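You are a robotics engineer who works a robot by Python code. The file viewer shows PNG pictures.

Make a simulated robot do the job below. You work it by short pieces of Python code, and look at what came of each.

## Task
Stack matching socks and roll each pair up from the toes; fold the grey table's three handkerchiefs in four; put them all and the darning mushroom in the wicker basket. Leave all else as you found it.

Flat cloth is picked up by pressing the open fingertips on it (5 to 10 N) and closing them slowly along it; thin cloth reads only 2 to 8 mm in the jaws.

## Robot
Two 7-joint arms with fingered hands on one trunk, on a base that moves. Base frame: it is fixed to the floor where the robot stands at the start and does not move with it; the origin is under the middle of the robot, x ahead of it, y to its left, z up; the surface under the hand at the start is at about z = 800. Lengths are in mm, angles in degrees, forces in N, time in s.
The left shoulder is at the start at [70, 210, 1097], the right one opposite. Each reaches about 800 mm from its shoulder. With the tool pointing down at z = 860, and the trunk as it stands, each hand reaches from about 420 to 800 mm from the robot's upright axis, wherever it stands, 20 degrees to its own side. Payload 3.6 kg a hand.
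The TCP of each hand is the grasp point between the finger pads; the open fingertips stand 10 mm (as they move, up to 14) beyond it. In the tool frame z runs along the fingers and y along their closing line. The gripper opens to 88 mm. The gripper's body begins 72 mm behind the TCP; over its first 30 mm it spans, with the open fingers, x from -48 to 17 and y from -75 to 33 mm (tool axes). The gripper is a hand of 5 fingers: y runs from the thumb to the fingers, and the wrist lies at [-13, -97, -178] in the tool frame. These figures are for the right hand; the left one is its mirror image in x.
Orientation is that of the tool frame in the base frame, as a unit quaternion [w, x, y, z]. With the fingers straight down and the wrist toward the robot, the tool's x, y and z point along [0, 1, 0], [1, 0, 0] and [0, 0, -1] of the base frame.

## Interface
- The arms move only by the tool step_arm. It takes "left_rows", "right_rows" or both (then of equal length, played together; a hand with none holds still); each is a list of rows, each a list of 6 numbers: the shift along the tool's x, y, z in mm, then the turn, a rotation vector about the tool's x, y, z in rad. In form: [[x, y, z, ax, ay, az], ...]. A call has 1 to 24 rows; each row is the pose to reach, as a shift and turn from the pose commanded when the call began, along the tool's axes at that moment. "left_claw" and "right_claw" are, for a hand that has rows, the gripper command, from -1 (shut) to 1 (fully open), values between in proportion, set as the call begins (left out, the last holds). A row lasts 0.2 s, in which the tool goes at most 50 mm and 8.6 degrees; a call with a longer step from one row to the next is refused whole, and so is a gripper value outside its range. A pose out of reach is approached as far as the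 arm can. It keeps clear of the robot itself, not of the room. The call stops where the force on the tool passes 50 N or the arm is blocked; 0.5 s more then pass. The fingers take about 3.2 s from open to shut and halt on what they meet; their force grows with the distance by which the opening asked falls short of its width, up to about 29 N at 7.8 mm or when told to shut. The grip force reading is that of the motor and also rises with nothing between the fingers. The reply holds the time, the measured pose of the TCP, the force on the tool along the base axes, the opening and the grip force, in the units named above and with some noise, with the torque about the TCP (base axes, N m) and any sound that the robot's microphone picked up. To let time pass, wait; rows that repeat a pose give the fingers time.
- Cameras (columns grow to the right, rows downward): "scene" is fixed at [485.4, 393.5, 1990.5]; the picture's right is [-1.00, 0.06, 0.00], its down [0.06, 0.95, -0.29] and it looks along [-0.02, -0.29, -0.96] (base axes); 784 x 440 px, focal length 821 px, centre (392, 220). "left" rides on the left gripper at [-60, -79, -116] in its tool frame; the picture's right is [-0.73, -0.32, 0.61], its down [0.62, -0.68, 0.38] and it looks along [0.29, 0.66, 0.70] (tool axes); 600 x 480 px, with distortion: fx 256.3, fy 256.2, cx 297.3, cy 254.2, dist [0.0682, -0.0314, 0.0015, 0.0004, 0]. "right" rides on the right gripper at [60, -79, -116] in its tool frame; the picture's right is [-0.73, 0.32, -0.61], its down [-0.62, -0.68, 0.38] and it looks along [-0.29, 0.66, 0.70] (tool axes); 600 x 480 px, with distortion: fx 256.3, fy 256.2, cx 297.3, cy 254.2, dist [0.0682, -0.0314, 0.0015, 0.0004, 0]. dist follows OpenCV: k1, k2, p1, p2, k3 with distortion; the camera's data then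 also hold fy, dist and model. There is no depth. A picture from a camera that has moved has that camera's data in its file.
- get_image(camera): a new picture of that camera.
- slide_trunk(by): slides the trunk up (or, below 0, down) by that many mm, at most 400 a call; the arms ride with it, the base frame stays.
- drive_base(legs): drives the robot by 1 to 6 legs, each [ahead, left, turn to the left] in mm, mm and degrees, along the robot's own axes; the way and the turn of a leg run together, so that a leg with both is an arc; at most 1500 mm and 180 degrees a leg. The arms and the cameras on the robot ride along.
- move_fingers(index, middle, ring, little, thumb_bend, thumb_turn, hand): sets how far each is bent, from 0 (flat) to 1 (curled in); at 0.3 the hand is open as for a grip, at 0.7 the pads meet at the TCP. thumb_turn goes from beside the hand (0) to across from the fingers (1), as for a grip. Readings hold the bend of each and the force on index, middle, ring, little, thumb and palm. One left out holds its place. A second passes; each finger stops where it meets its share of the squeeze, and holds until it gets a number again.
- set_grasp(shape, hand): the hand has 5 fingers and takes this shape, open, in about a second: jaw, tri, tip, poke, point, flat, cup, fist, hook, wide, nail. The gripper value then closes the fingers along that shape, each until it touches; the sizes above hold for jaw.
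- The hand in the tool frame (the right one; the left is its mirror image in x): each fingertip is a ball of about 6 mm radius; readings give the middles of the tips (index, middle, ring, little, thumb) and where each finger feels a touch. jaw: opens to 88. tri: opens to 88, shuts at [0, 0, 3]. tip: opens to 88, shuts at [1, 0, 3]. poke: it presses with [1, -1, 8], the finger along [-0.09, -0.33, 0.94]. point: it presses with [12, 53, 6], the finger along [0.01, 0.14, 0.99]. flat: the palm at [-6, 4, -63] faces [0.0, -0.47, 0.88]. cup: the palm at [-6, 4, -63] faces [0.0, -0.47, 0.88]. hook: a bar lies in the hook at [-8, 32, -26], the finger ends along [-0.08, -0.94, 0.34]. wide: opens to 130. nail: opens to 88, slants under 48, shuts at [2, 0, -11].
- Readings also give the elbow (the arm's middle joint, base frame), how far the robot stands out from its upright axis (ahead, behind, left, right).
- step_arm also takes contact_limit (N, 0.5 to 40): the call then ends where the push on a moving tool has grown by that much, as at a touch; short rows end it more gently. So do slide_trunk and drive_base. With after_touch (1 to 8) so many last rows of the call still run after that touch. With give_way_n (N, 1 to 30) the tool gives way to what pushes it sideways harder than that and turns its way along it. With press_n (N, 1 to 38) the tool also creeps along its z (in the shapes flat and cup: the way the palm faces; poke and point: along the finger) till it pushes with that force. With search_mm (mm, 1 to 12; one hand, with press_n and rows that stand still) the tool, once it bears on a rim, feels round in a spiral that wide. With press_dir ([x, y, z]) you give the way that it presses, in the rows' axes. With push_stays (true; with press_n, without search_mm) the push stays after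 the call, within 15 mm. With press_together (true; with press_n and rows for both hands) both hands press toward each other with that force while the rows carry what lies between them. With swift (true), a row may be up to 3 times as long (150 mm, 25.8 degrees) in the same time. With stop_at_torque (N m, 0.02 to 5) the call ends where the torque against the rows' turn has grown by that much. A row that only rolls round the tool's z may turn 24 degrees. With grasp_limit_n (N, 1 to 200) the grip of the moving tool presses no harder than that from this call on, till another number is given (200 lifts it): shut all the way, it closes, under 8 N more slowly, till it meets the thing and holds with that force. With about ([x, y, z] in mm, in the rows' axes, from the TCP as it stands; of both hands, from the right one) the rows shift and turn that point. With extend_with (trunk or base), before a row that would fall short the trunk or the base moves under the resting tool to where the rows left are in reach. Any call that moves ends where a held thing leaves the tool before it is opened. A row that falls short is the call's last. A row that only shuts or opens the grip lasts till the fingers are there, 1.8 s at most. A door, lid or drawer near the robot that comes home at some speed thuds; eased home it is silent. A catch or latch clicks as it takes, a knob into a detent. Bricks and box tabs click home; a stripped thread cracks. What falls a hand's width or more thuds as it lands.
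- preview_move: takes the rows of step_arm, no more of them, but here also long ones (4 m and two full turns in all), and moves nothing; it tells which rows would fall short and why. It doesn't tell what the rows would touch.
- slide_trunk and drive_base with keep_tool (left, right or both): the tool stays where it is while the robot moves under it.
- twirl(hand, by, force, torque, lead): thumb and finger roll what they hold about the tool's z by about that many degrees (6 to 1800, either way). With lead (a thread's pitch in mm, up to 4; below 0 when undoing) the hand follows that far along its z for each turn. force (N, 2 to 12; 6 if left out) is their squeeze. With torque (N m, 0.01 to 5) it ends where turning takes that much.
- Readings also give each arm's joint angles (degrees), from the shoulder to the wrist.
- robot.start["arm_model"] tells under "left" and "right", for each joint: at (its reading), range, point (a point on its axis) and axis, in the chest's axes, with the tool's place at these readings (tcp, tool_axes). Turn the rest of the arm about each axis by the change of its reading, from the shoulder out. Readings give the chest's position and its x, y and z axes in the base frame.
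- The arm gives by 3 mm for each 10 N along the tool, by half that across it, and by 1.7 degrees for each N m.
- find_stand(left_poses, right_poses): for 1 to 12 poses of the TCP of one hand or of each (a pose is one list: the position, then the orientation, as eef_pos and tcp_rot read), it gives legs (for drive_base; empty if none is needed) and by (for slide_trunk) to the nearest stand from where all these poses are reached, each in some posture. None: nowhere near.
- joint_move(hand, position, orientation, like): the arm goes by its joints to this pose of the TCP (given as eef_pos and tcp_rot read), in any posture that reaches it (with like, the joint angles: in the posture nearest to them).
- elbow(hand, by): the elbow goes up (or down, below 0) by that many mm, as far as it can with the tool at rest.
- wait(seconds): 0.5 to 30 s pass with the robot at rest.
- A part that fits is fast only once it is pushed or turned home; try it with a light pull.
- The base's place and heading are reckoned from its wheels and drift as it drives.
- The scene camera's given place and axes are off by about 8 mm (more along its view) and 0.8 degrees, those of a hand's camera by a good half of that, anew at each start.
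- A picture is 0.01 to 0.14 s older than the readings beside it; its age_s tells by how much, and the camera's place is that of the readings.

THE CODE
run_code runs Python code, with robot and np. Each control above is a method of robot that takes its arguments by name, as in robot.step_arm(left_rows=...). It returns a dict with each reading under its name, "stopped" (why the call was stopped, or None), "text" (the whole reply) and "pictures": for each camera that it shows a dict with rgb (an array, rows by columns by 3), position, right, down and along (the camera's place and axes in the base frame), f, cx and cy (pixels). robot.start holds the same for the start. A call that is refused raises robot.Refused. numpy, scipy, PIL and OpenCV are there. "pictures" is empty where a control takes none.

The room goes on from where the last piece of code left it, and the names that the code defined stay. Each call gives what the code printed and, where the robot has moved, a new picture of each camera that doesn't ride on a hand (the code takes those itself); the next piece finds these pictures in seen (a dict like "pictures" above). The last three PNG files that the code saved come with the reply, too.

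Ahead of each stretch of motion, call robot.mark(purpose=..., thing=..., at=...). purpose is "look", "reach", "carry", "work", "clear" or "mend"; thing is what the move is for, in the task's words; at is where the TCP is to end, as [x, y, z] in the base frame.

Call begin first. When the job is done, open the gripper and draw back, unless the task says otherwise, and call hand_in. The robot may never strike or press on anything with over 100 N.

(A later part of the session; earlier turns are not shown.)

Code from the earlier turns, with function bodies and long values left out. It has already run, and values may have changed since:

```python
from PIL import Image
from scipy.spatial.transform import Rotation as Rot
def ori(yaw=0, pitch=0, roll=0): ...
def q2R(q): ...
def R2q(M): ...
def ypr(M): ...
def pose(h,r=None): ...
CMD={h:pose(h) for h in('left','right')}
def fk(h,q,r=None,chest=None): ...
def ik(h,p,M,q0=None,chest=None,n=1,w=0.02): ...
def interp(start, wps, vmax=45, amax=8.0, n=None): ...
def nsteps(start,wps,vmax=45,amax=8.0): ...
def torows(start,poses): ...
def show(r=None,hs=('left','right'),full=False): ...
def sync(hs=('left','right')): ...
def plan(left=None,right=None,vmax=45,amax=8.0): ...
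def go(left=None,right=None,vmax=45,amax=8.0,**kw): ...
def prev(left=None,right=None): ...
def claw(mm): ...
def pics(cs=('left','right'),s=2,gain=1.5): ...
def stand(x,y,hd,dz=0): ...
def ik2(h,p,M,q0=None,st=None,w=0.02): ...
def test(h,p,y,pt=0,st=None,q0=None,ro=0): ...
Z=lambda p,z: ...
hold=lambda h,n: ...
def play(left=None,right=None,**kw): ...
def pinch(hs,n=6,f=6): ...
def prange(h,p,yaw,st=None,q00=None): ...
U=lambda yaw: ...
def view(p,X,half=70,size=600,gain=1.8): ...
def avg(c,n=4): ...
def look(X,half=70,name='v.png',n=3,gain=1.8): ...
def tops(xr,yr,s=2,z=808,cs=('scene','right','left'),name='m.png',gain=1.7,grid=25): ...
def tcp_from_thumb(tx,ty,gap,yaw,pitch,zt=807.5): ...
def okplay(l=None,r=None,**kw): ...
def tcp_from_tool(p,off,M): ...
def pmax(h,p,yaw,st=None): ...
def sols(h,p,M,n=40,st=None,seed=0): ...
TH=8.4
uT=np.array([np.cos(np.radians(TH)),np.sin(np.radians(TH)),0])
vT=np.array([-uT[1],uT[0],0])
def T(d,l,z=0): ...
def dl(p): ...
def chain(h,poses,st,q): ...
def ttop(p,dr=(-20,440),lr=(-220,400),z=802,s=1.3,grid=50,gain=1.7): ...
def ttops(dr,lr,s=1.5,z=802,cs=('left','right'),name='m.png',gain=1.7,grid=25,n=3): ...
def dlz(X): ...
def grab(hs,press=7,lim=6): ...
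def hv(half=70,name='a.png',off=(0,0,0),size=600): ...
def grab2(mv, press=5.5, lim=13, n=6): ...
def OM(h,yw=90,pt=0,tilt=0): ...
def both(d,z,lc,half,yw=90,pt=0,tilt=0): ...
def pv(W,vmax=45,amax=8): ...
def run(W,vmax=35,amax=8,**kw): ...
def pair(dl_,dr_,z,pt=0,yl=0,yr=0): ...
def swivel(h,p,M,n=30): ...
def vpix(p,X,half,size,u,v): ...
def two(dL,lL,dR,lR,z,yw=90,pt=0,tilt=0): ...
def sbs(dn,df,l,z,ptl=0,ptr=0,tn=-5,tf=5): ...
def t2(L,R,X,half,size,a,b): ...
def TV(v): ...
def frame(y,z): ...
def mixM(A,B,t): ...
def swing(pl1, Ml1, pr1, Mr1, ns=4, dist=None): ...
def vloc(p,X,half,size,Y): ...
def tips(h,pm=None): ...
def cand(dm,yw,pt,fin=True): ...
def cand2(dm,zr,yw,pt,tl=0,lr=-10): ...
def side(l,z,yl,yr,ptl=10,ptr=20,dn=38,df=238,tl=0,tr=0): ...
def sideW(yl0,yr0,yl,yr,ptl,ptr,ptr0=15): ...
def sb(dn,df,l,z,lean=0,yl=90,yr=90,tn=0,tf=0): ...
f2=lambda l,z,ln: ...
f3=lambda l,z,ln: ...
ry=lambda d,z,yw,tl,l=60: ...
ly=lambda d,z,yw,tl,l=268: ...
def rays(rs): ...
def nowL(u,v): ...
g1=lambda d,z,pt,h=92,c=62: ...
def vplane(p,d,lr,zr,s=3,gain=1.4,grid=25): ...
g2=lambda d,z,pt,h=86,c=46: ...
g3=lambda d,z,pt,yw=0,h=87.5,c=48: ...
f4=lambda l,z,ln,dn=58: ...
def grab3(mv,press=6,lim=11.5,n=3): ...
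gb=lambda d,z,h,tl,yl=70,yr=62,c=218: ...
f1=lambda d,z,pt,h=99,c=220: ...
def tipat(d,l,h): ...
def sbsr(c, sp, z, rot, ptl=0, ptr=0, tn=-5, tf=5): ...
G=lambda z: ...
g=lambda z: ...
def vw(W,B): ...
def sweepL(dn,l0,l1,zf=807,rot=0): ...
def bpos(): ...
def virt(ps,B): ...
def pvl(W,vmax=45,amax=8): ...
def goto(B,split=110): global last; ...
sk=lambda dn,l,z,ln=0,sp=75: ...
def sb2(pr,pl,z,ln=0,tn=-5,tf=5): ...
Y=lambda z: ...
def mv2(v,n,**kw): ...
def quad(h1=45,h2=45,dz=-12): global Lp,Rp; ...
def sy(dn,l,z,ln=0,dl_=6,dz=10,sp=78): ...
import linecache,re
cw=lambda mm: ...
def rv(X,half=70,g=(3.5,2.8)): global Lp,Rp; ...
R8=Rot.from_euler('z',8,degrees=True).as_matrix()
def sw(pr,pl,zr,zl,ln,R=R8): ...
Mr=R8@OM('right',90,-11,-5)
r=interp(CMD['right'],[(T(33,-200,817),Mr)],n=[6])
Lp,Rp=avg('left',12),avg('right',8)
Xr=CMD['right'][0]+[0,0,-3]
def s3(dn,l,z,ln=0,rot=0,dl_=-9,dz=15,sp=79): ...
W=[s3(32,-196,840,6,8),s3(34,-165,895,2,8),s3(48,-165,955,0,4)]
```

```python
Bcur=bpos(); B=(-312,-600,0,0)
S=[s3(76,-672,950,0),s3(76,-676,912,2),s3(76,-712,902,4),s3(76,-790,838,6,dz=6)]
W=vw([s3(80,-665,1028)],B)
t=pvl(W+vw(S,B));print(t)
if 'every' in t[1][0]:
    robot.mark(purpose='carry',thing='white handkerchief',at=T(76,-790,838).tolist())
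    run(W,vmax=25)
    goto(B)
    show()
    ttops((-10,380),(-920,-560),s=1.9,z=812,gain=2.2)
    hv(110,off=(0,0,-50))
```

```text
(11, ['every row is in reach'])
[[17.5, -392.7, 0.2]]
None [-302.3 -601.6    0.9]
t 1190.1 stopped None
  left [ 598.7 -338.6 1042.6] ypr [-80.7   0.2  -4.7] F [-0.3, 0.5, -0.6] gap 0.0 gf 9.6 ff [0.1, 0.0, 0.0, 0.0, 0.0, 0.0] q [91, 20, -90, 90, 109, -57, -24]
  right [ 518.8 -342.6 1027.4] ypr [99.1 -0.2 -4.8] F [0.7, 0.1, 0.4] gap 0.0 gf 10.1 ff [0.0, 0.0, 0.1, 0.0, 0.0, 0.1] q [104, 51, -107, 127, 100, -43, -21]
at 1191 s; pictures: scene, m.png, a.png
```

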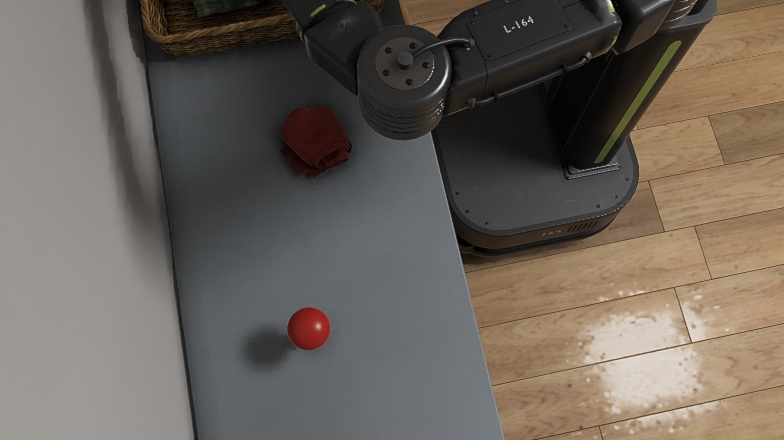

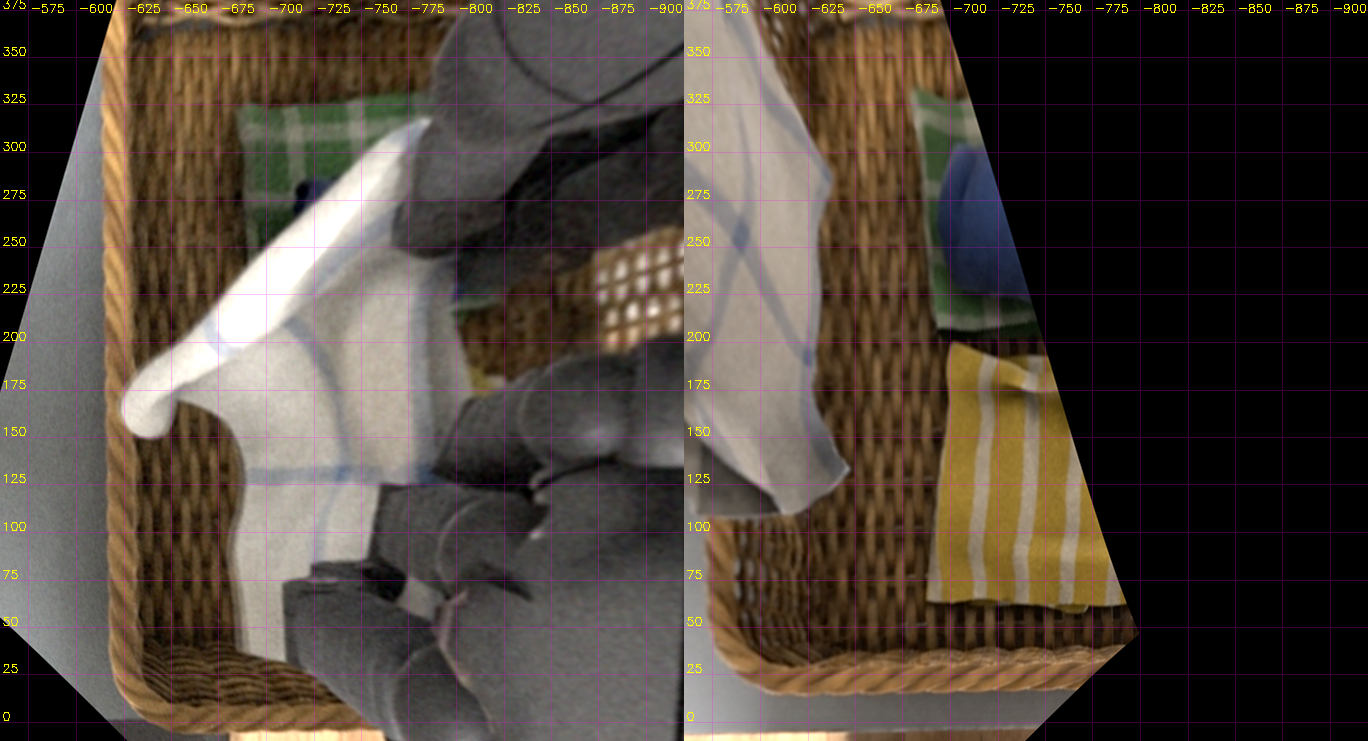

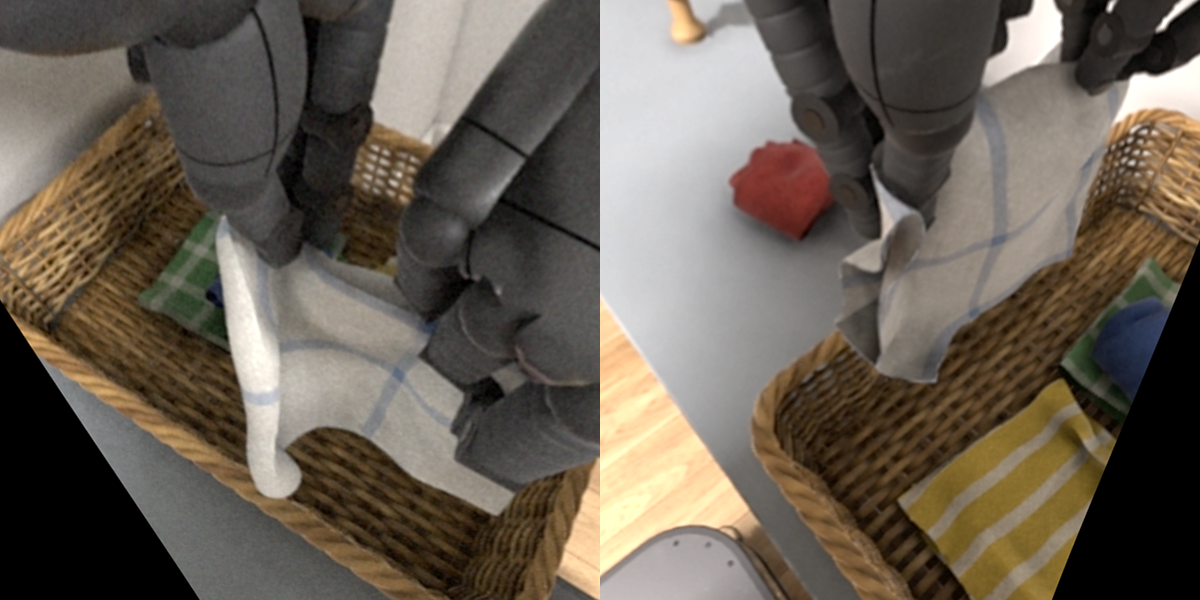

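```python
W=[s3(84,-682,985,0),s3(83,-672,930,1)]
W2=[s3(83,-672,914,2),s3(83,-708,903,4,dz=14),s3(83,-738,882,5,dz=12)]
t=pvl(W+W2+[s3(83,-788,838,6,dz=6)]);print(t)
if 'every' in t[1][0]:
    l,r=plan([w[0] for w in W],[w[1] for w in W],25,8)
    l+=interp(l[-1],[w[0] for w in W2],vmax=10); r+=interp(r[-1],[w[1] for w in W2],vmax=10)
    okplay(l,r)
    show()
    hv(110,off=(0,0,-40))
    ttops((20,250),(-860,-610),s=2.6,z=815,gain=2.2)
```

```text
(9, ['every row is in reach'])
t 1194.9 stopped None
  left [ 604.1 -414.9  893.9] ypr [-81.8   4.9  -5.1] F [-0.5, 0.1, -0.1] gap 0.0 gf 10.2 ff [0.0, 0.1, 0.1, 0.0, 0.0, 0.1] q [78, 1, -99, 70, 100, -50, -28]
  right [ 525.  -415.9  882.5] ypr [98.8 -4.8 -5.2] F [0.2, -0.1, 0.5] gap 0.0 gf 10.1 ff [0.0, 0.1, 0.0, 0.1, 0.0, 0.1] q [83, 62, -115, 120, 100, -28, -50]
at 1195 s; pictures: scene, a.png, m.png
```

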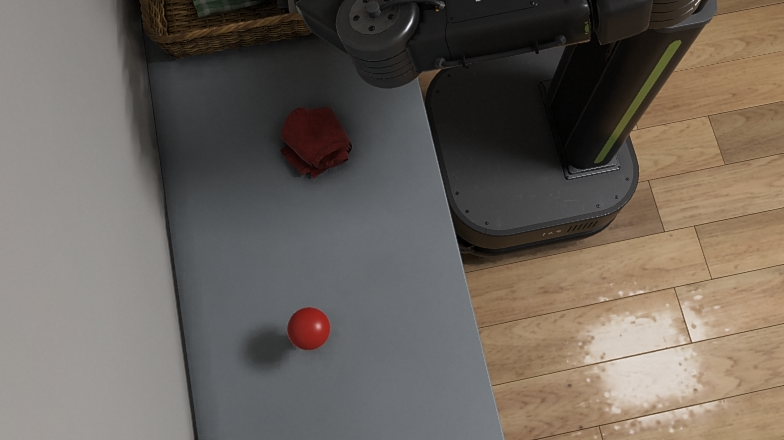

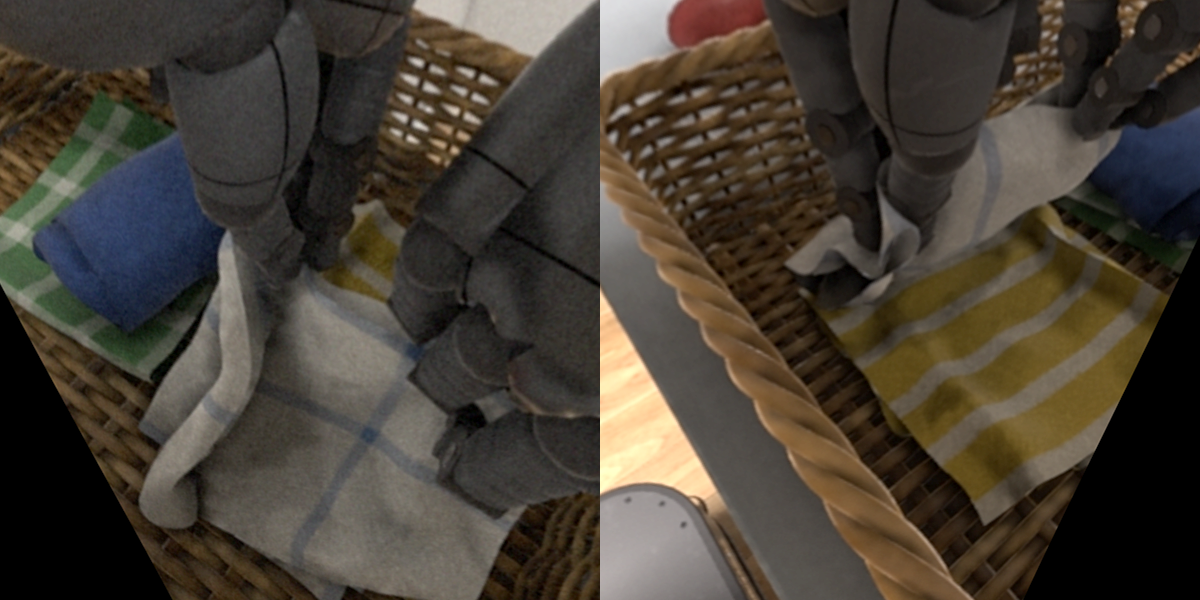

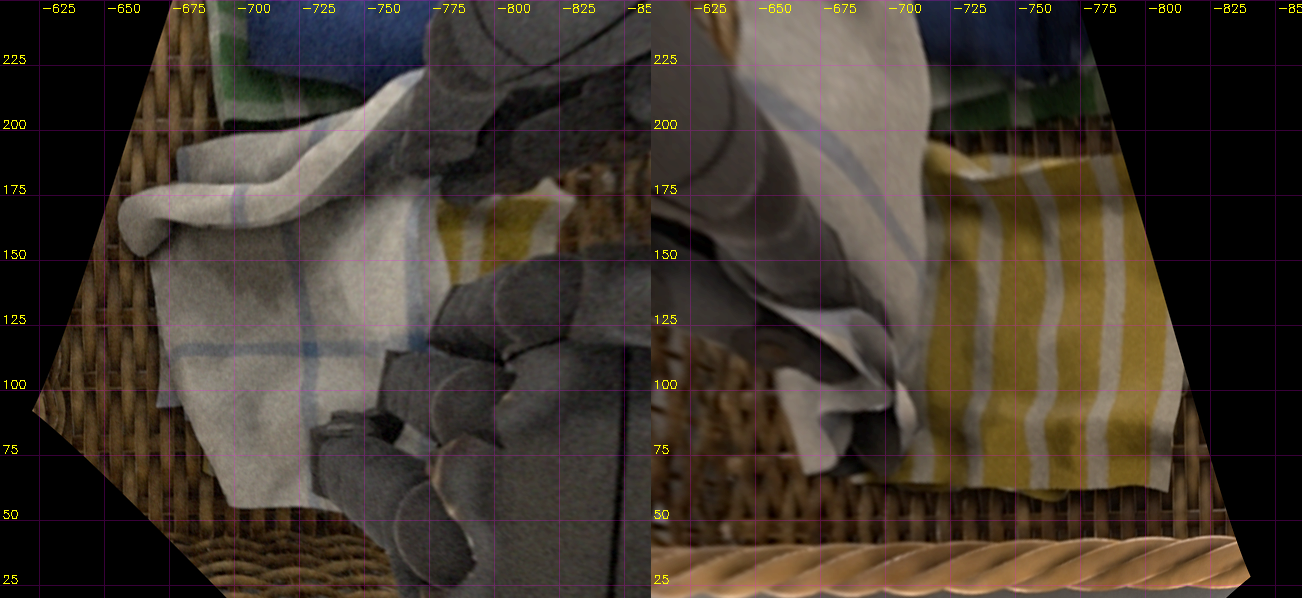

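```python
run([s3(83,-763,860,5,dz=9,dl_=-12),s3(83,-785,839,5,dz=0,dl_=-16)],vmax=10)
show()
hv(110,off=(0,0,0))
ttops((20,250),(-880,-630),s=2.6,z=822,gain=2.2)
```

```text
t 1197.7 stopped None
  left [ 612.5 -468.4  839.5] ypr [-82.3   4.9  -4.8] F [-0.8, 0.1, 0.9] gap 0.0 gf 9.9 ff [0.0, 0.0, 0.0, 0.1, 0.0, 0.0] q [67, -13, -93, 48, 94, -52, -37]
  right [ 531.7 -464.8  838.5] ypr [98.7 -5.  -5.1] F [0.9, 0.1, 0.6] gap 0.0 gf 10.4 ff [0.1, 0.0, 0.0, 0.0, 0.0, 0.1] q [74, 67, -112, 113, 112, -29, -71]
at 1198 s; pictures: scene, a.png, m.png
```

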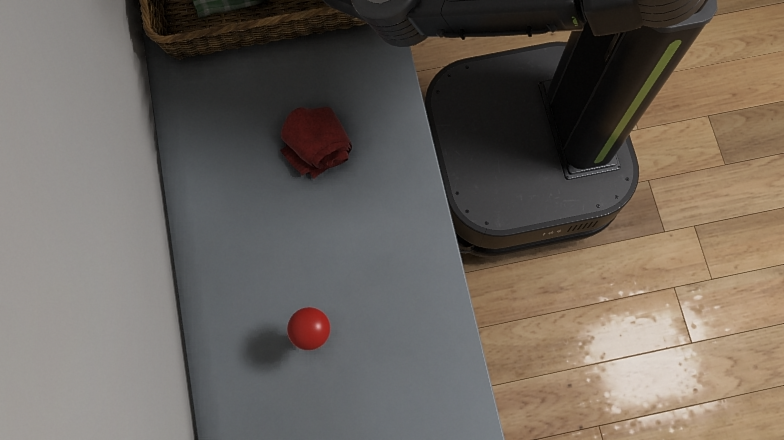

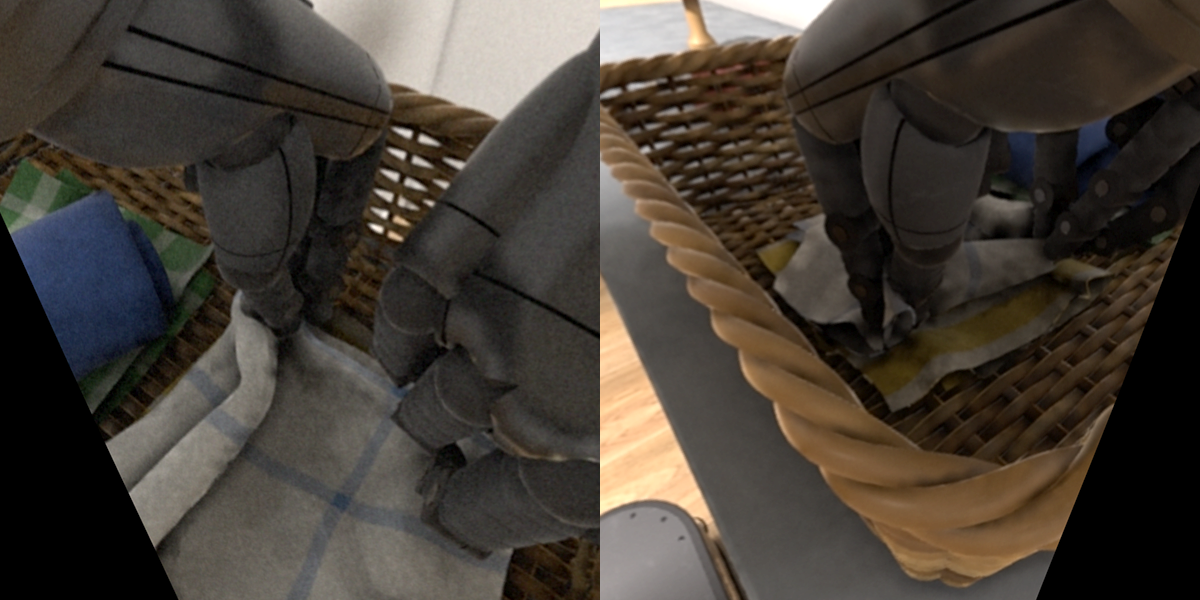

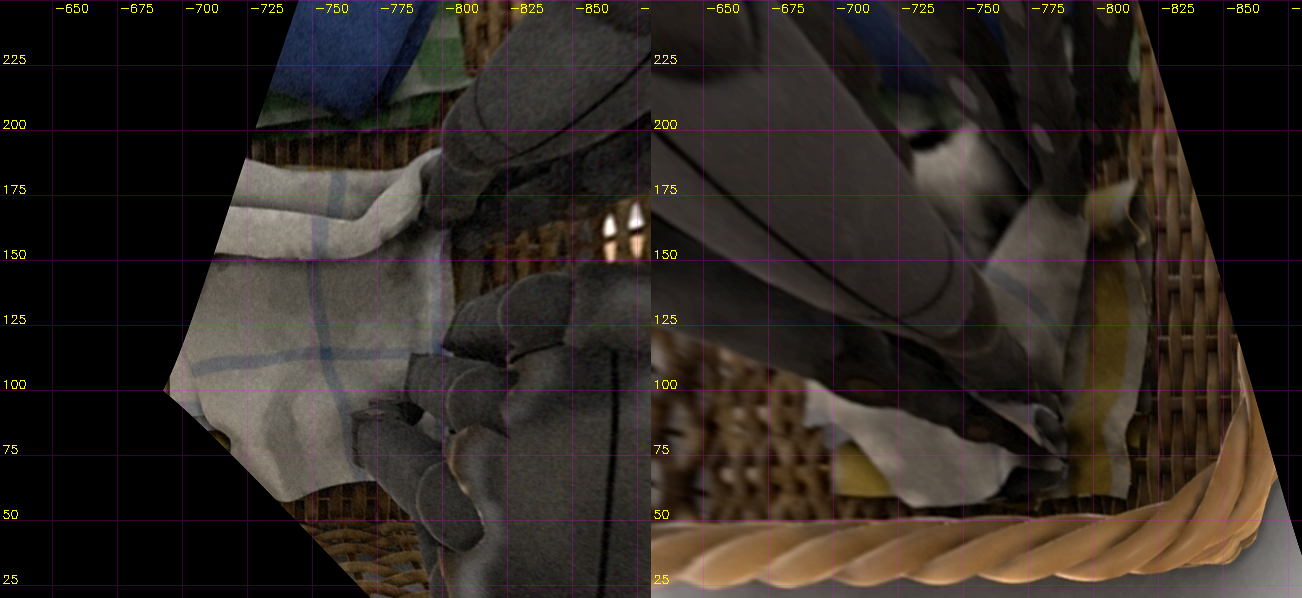

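```python
robot.mark(purpose='clear',thing='white handkerchief',at=T(83,-785,885).tolist())
a=s3(83,-788,835,5,dz=0,dl_=-16); b=s3(83,-794,835,4,dz=2,dl_=-14); c=s3(83,-780,885,0,dz=0,dl_=-14)
l=interp(CMD['left'],[a[0],b[0],b[0],c[0]],n=[2,3,2,4]); r=interp(CMD['right'],[a[1],b[1],b[1],c[1]],n=[2,3,2,4])
okplay(l,r,lc=claw(28),rc=claw(28))
show()
hv(120,off=(0,0,-30))
ttops((20,250),(-880,-630),s=2.6,z=824,gain=2.2)
```

```text
t 1200.3 stopped None
  left [ 611.1 -460.9  885. ] ypr [-81.7   0.   -5.1] F [-0.4, 0.2, -0.6] gap 28.9 gf 0.0 ff [0.0, 0.0, 0.0, 0.0, 0.0, 0.0] q [70, -5, -89, 61, 94, -51, -32]
  right [ 531.2 -459.6  885.1] ypr [98.7  0.  -4.9] F [0.7, -0.4, 0.0] gap 28.1 gf 0.1 ff [0.0, 0.0, 0.0, 0.0, 0.0, 0.0] q [85, 68, -115, 120, 100, -35, -53]
at 1200 s; pictures: scene, a.png, m.png
```

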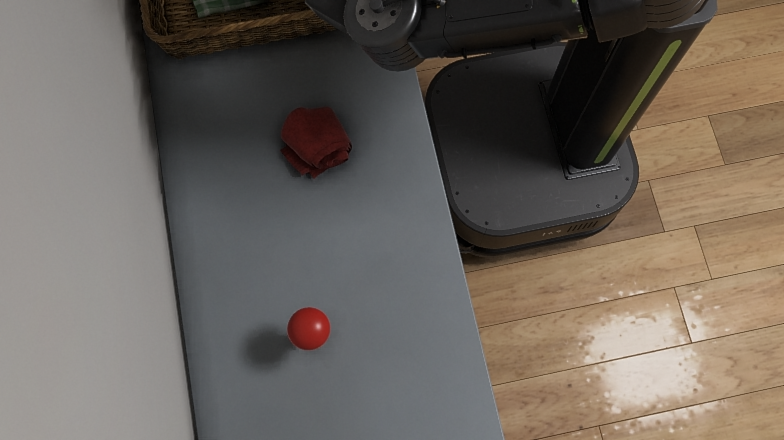

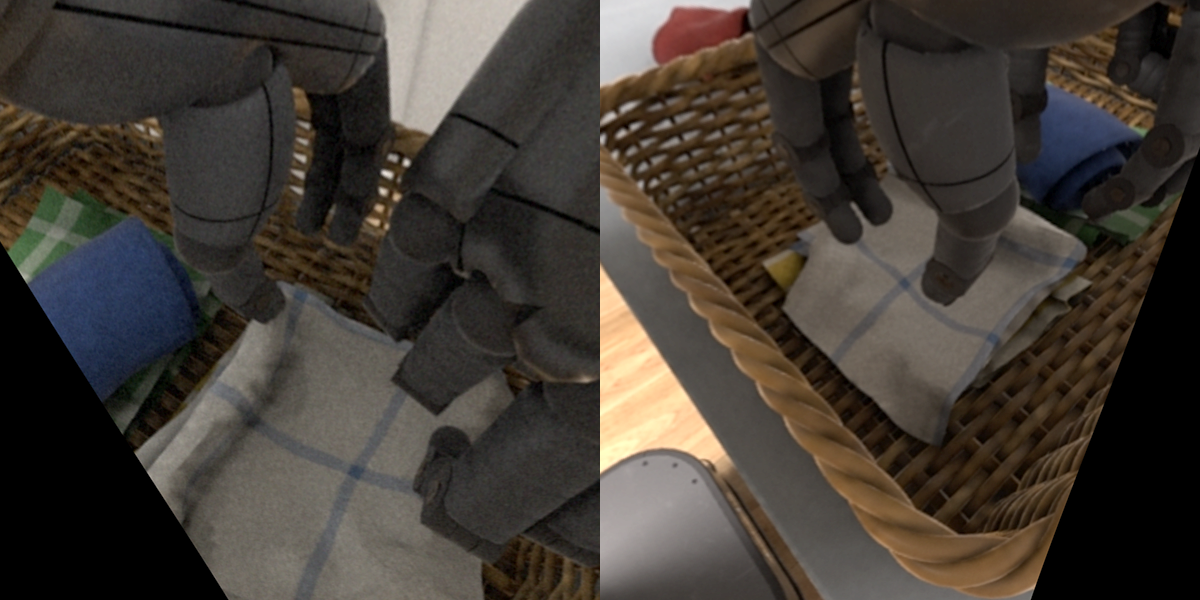

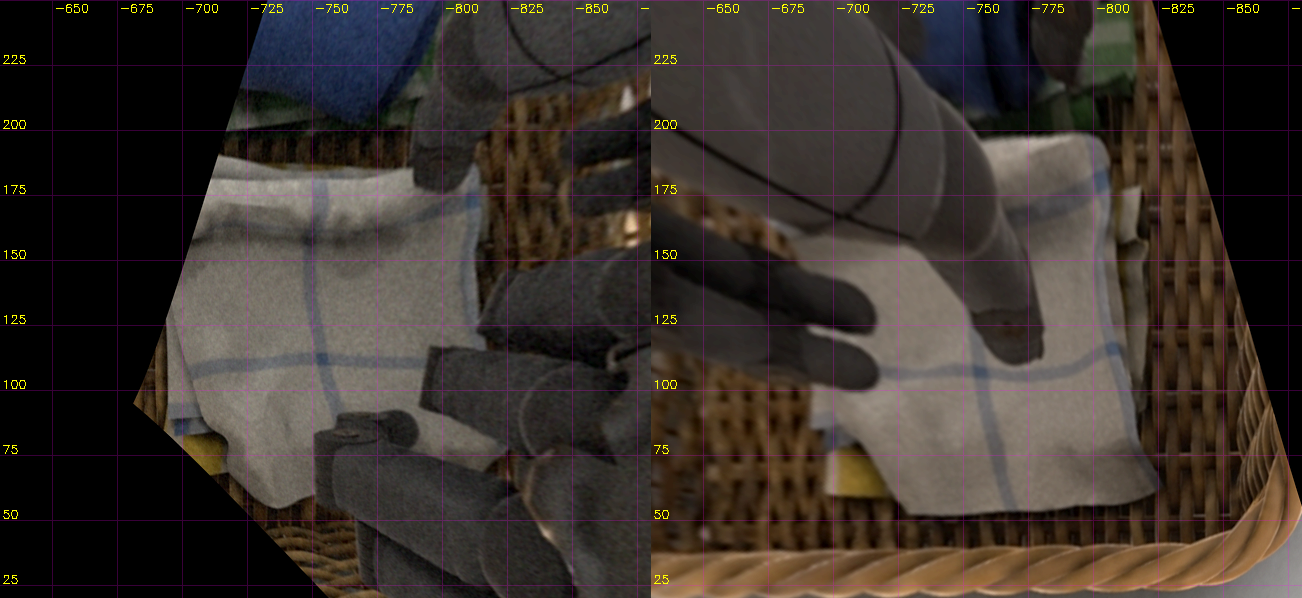

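```python
Bcur=bpos(); Br=(-315,-290,0,0)
def ML(yaw=-15,roll=8):
    R=Rot.from_euler('z',TH+yaw,degrees=True).as_matrix()
    return Rot.from_rotvec(R@np.array([1.,0,0])*np.radians(roll)).as_matrix()@ori(TH+yaw,0)
print((ML()@np.array([0,0,-1.]))@vT)
A=[s3(85,-765,945,0,dz=0,dl_=0,sp=82),((T(185,-610,965),OM('left',55,0,0)),(T(85,-770,965),OM('right',60,0,0)))]+vw([((T(225,-146,950),ML()),(T(150,-440,955),ori(TH+22,0)))],Br)
t=pvl(A);print(t)
if 'every' in t[1][0]:
    robot.mark(purpose='reach',thing='red socks',at=T(168,-432,820).tolist())
    run(A,vmax=40,lc=claw(84),rc=claw(84))
    show()
    Lp,Rp=avg('left',8),avg('right',8)
    Image.fromarray(np.hstack([ttop(p,(10,380),(-880,-600),824,2.3,25,2.4) for p in (Lp,Rp)])).save('m.png')
    Image.fromarray(np.hstack([view(p,T(110,-735,825),100,650,2.6) for p in (Lp,Rp)])).save('v.png')
```

```text
-0.1344308925420631
(13, ['every row is in reach'])
t 1204.3 stopped None
  left [ 632.8 -110.6  950.6] ypr [-5.6  0.2  8.2] F [-0.4, -0.3, -0.4] gap 80.6 gf 0.0 ff [0.0, 0.0, 0.0, 0.1, 0.0, 0.0] q [81, 45, -95, 111, 44, -67, 59]
  right [ 606.9 -412.4  955. ] ypr [31.2  0.2  0.3] F [0.6, -0.1, 0.3] gap 80.6 gf 0.1 ff [0.1, 0.0, 0.0, 0.0, 0.1, 0.0] q [89, 58, -105, 127, 47, -56, 62]
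at 1204 s; pictures: scene, m.png, v.png
```

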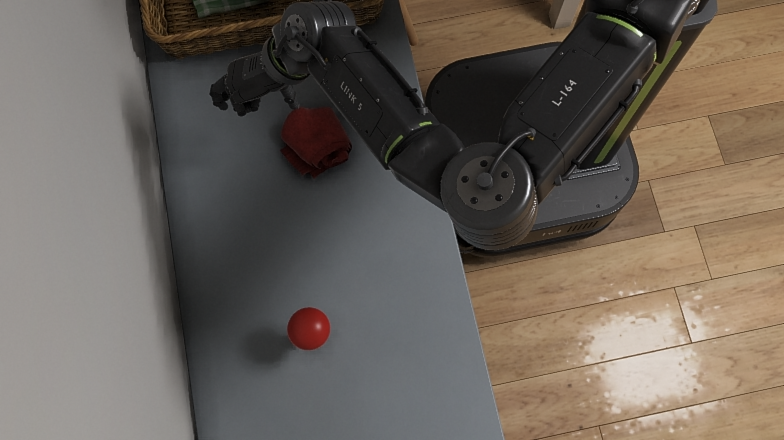

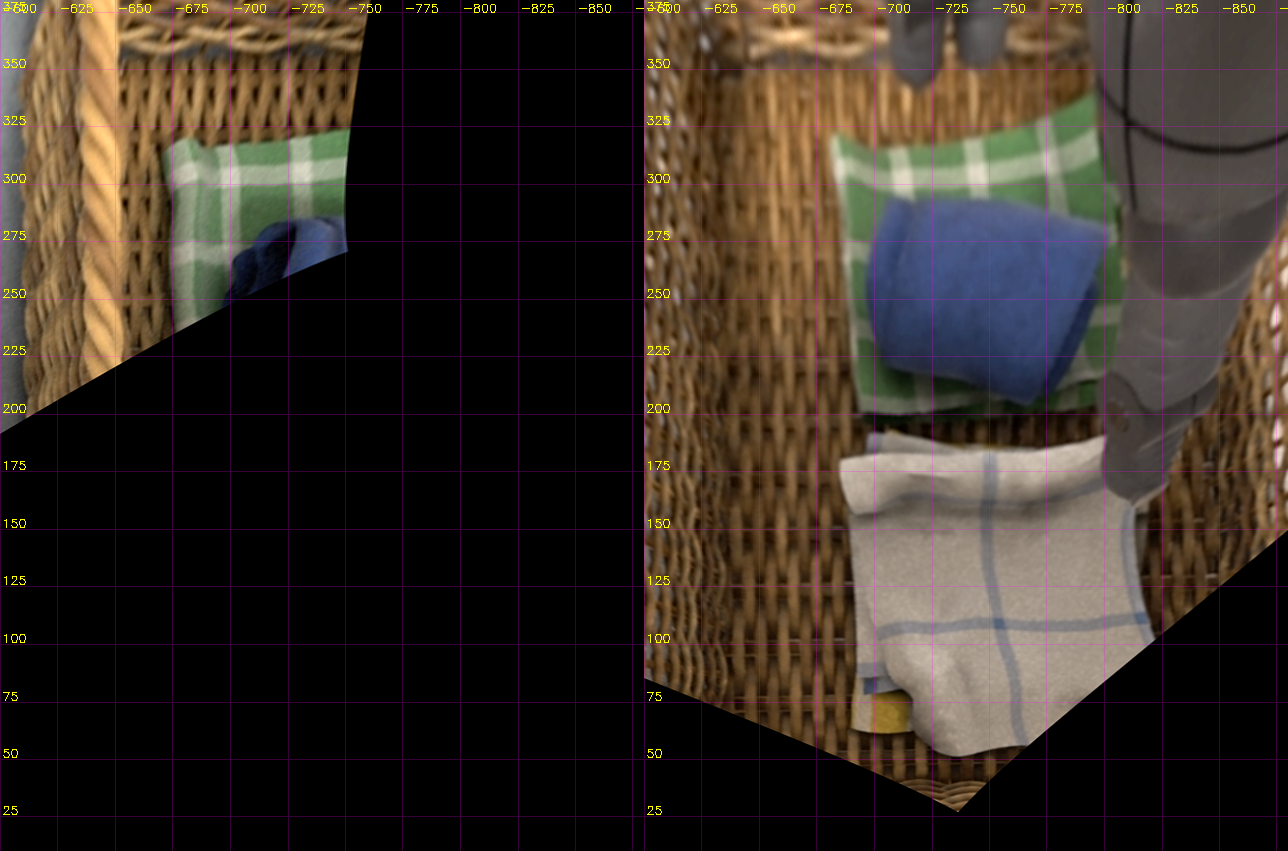

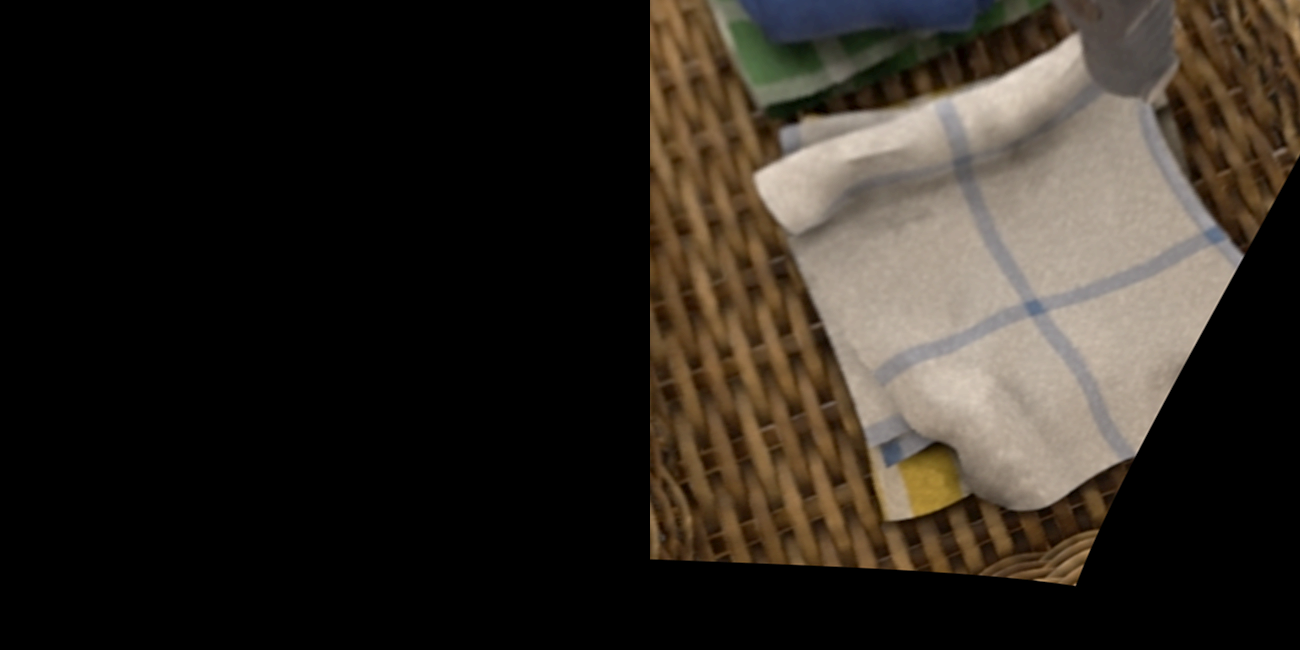

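```python
goto(Br)
last=robot.set_grasp(shape='wide',hand='right'); sync()
show()
Lp,Rp,Sp=avg('left',10),avg('right',10),avg('scene',4)
print(dlz(np.array(Lp['position'])),dlz(np.array(Rp['position'])))
Image.fromarray(np.hstack([ttop(Rp,(80,260),(-520,-340),822,3.6,25,2.6),ttop(Rp,(80,260),(-520,-340),803,3.6,25,2.6)])).save('m.png')
Image.fromarray(np.hstack([ttop(Lp,(150,310),(-230,-70),863,3.6,10,2.0),ttop(Lp,(150,310),(-230,-70),803,3.6,10,2.0)])).save('a.png')
Image.fromarray(np.hstack([view(p,T(170,-430,825),80,650,2.8) for p in (Lp,Rp)])).save('v.png')
```

```text
[[-10.3, 311.8, -0.9]]
None [-3.159e+02 -2.821e+02 -2.000e-01]
t 1207.4 stopped None
  left [580.  190.8 950.2] ypr [-6.7  0.1  8.2] F [0.5, 0.4, 0.0] gap 80.6 gf 0.1 ff [0.0, 0.0, 0.0, 0.0, 0.1, 0.0] q [81, 45, -95, 111, 44, -67, 59]
  right [ 548.6 -110.5  955.3] ypr [30.1  0.2  0.3] F [0.5, -0.3, 0.6] gap 128.1 gf 0.2 ff [0.0, 0.0, 0.0, 0.0, 0.1, 0.1] q [89, 58, -105, 127, 47, -56, 62]
[ 131.3 -196.3 1057.3] [  56.5 -411.5 1072.7]
at 1207 s; pictures: scene, m.png, a.png, v.png
```

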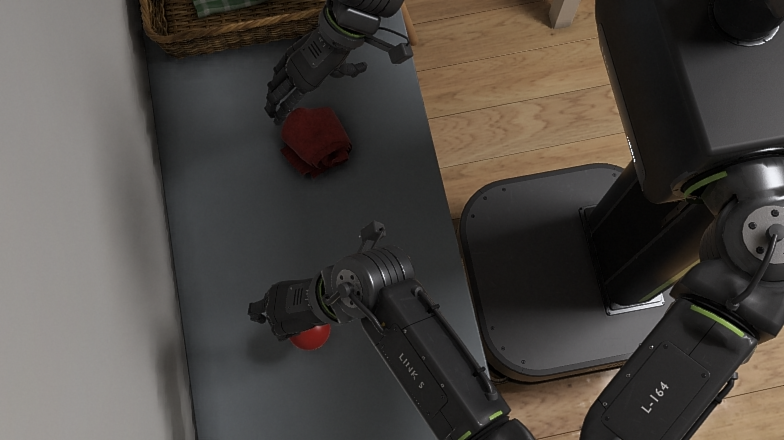

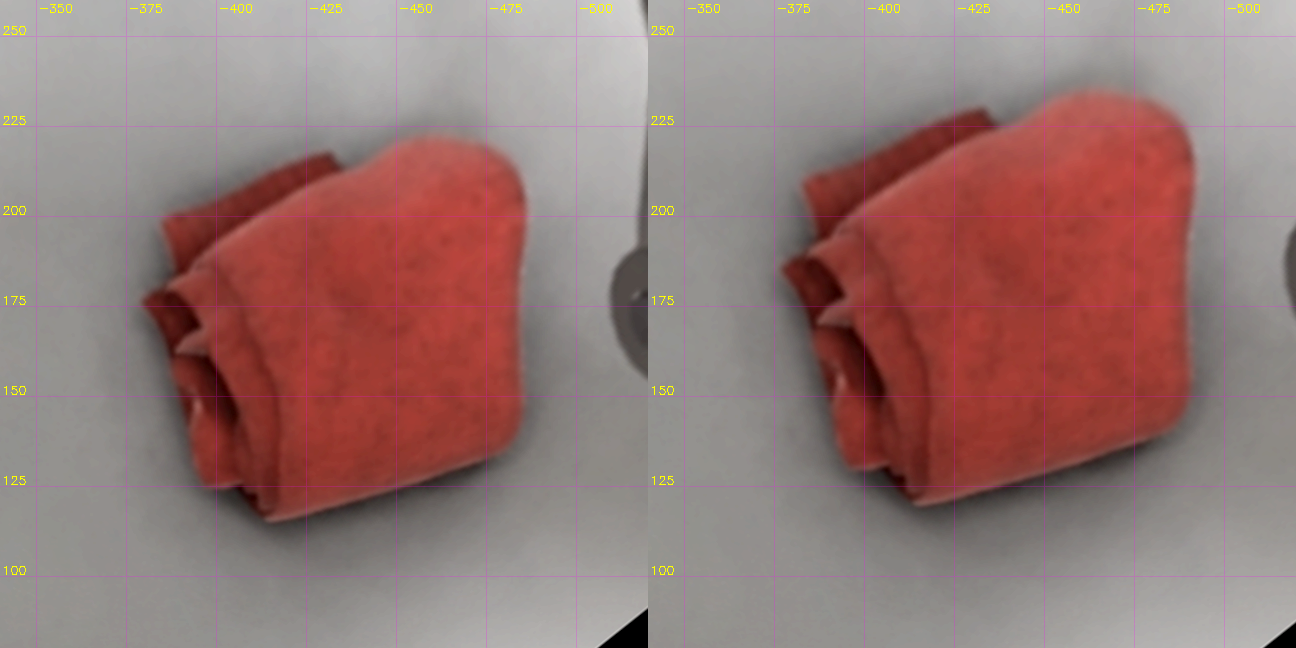

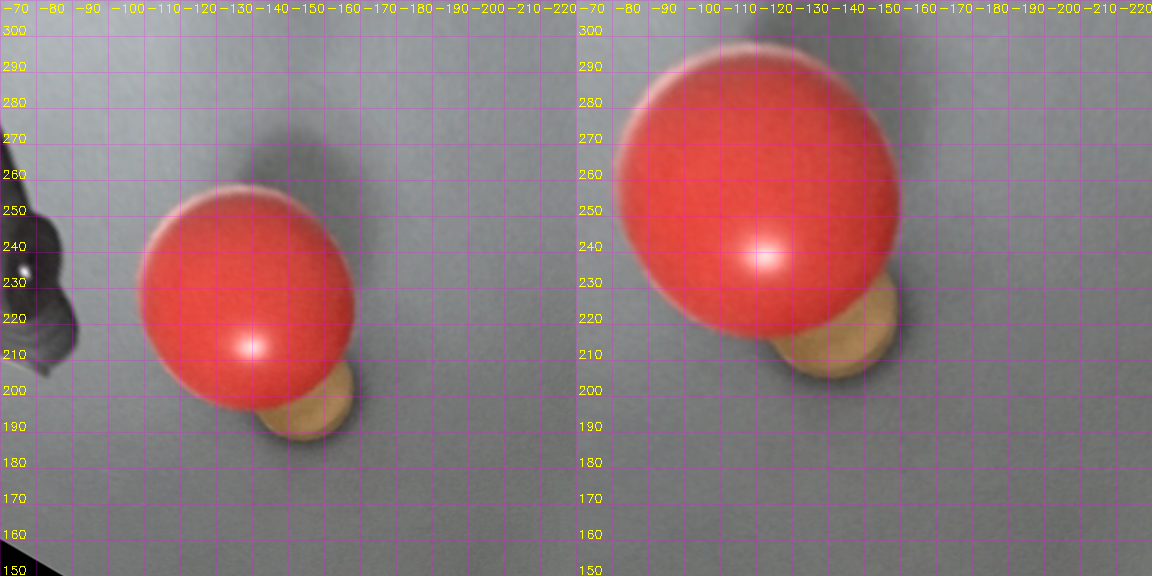

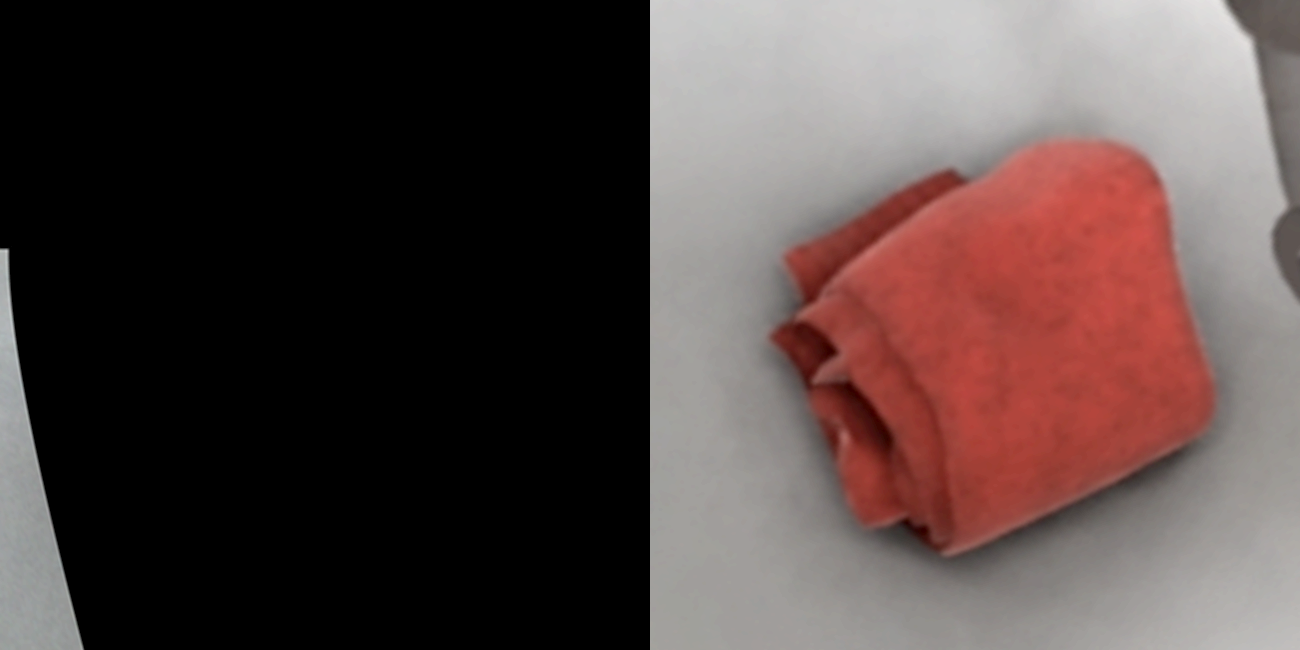

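```python
Mred=ori(TH+22,-5)
W=[((T(225,-140,900),ML()),(T(162,-435,868),Mred))]
run(W,vmax=30,rc=cw(106),lc=1)
show(full=True)
L0,R0=Lp,Rp
Lp,Rp=avg('left',10),avg('right',10)
print(dlz(np.array(Lp['position'])),dlz(np.array(Rp['position'])))
Image.fromarray(np.hstack([ttop(Lp,(150,310),(-230,-70),866,3.6,10,2.0),ttop(Lp,(150,310),(-230,-70),803,3.6,10,2.0)])).save('a.png')
Image.fromarray(ttop(Rp,(80,260),(-520,-340),822,3.6,25,2.6)).save('m.png')
```

```text
t 1208.6 stopped None
  left [577.5 194.  899.5] ypr [-6.6  0.2  8.2] F [-0.1, -0.1, 0.8] gap 82.5 gf 0.0 ff [0.1, 0.1, 0.1, 0.1, 0.0, 0.0] q [75, 45, -96, 108, 37, -63, 61]
    tips [[-7.8, 48.3, 3.0], [7.7, 49.7, 4.1], [21.1, -5.9, -47.4], [30.2, -7.2, -51.7], [-0.4, -50.0, 0.7]] bend [0.31, 0.3, 0.95, 0.96, 0.34, 0.97] elbow [303.0, 416.0, 1149.0]
  right [ 558.4 -107.   867.5] ypr [30.5 -5.1 -0.1] F [0.3, -0.5, 0.5] gap 107.2 gf 0.1 ff [0.1, 0.1, 0.0, 0.0, 0.0, 0.1] q [74, 55, -107, 119, 23, -47, 72]
    tips [[4.7, 58.0, -3.8], [-9.7, 58.8, -2.5], [-23.3, 59.0, -4.7], [-36.4, 56.1, -21.8], [0.0, -60.7, -3.1]] bend [0.24, 0.24, 0.23, 0.16, 0.0, 1.0] elbow [386.0, -432.0, 1152.0]
[ 129.3 -192.9 1006.5] [  56.7 -413.4  976.7]
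at 1209 s; pictures: scene, a.png, m.png
```

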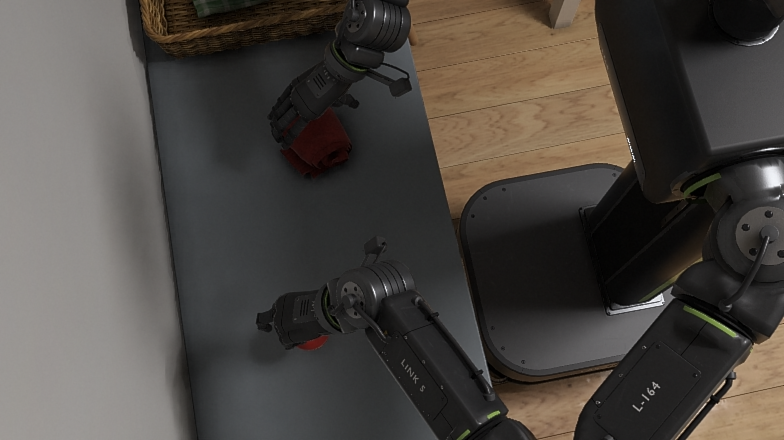

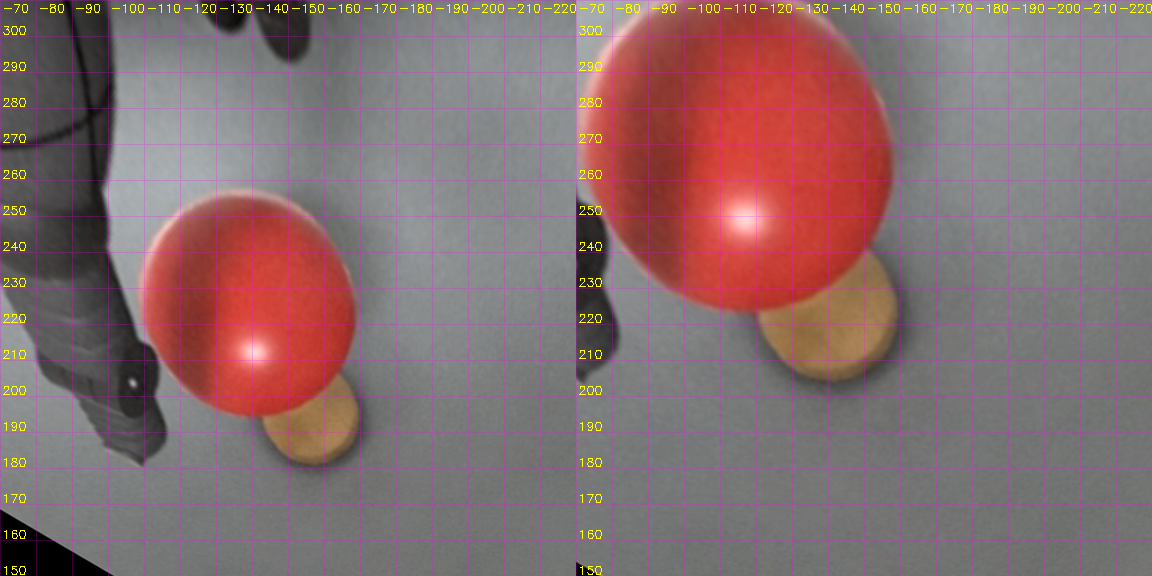

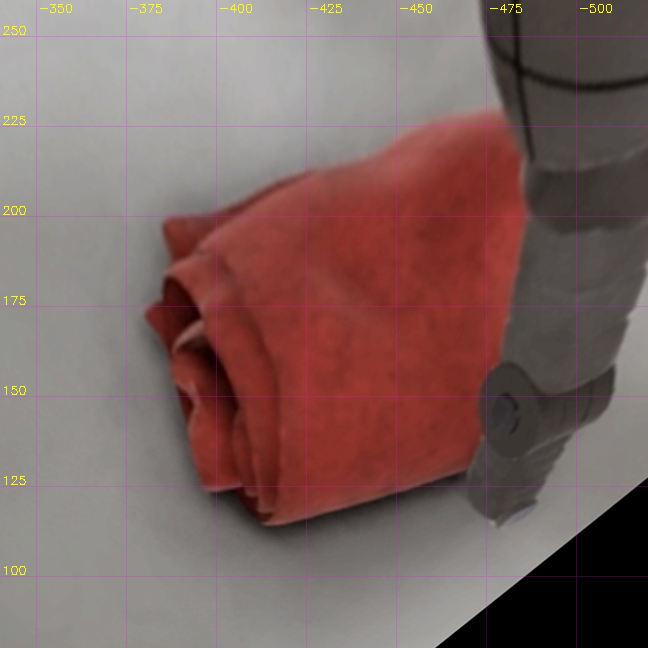

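```python
Mred=ori(TH+22,3)
W=[((T(225,-140,880),ML()),(T(166,-433,840),ori(TH+22,0))),((T(225,-140,864),ML()),(T(166,-433,816),Mred))]
run(W,vmax=14,rc=cw(116))
l=hold('left',13); r=interp(CMD['right'],[(T(166,-433,816),Mred),(T(163,-434.5,816),Mred)],n=[6,7])
okplay(l,r,lc=-1,rc=cw(56),grasp_limit_n=8)
show(full=True)
Lp,Rp=avg('left',10),avg('right',10)
Image.fromarray(np.hstack([view(Lp,CMD['left'][0],70,650,2.4),view(Rp,CMD['right'][0]+[0,0,10],75,650,3.2)])).save('v.png')
```

```text
Traceback (most recent call last):
  File "code359", line 2, in <module>
    Mred=ori(TH+22,3)
  File "code4", line 7, in ori
    return Rot.from_euler('z',yaw,degrees=True).as_matrix()@R0@Rot.from_euler('x',pitch,degrees=True).as_matrix()@Rot.from_euler('y',roll,degrees=True).as_matrix()
           ~~~~~~~~~~~~~~~~~~~~~~~~~~~~~~~~~~~~~~~~~~~~~~~~^~~
ValueError: matmul: Input operand 1 does not have enough dimensions (has 0, gufunc core with signature (n?,k),(k,m?)->(n?,m?) requires 1)
at 1209 s; pictures: none, as the robot has not moved
```

```python
src=''.join(linecache.cache['code4'][2])
print([x for x in src.split('\n') if 'R0' in x or 'L0' in x])
R0=np.array([[0,1,0],[1,0,0],[0,0,-1.]]).T
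print(np.round(ori(TH+22,-5)-CMD['right'][1],3))
import types
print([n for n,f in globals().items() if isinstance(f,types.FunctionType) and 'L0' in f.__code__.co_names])
```

```text
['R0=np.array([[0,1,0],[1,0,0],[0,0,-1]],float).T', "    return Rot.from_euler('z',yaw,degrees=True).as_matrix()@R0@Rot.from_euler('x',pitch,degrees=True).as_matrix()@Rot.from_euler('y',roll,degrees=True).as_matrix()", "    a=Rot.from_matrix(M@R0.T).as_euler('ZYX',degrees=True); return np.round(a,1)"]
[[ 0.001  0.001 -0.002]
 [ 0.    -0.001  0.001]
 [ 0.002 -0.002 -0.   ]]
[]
at 1209 s; pictures: none, as the robot has not moved
```

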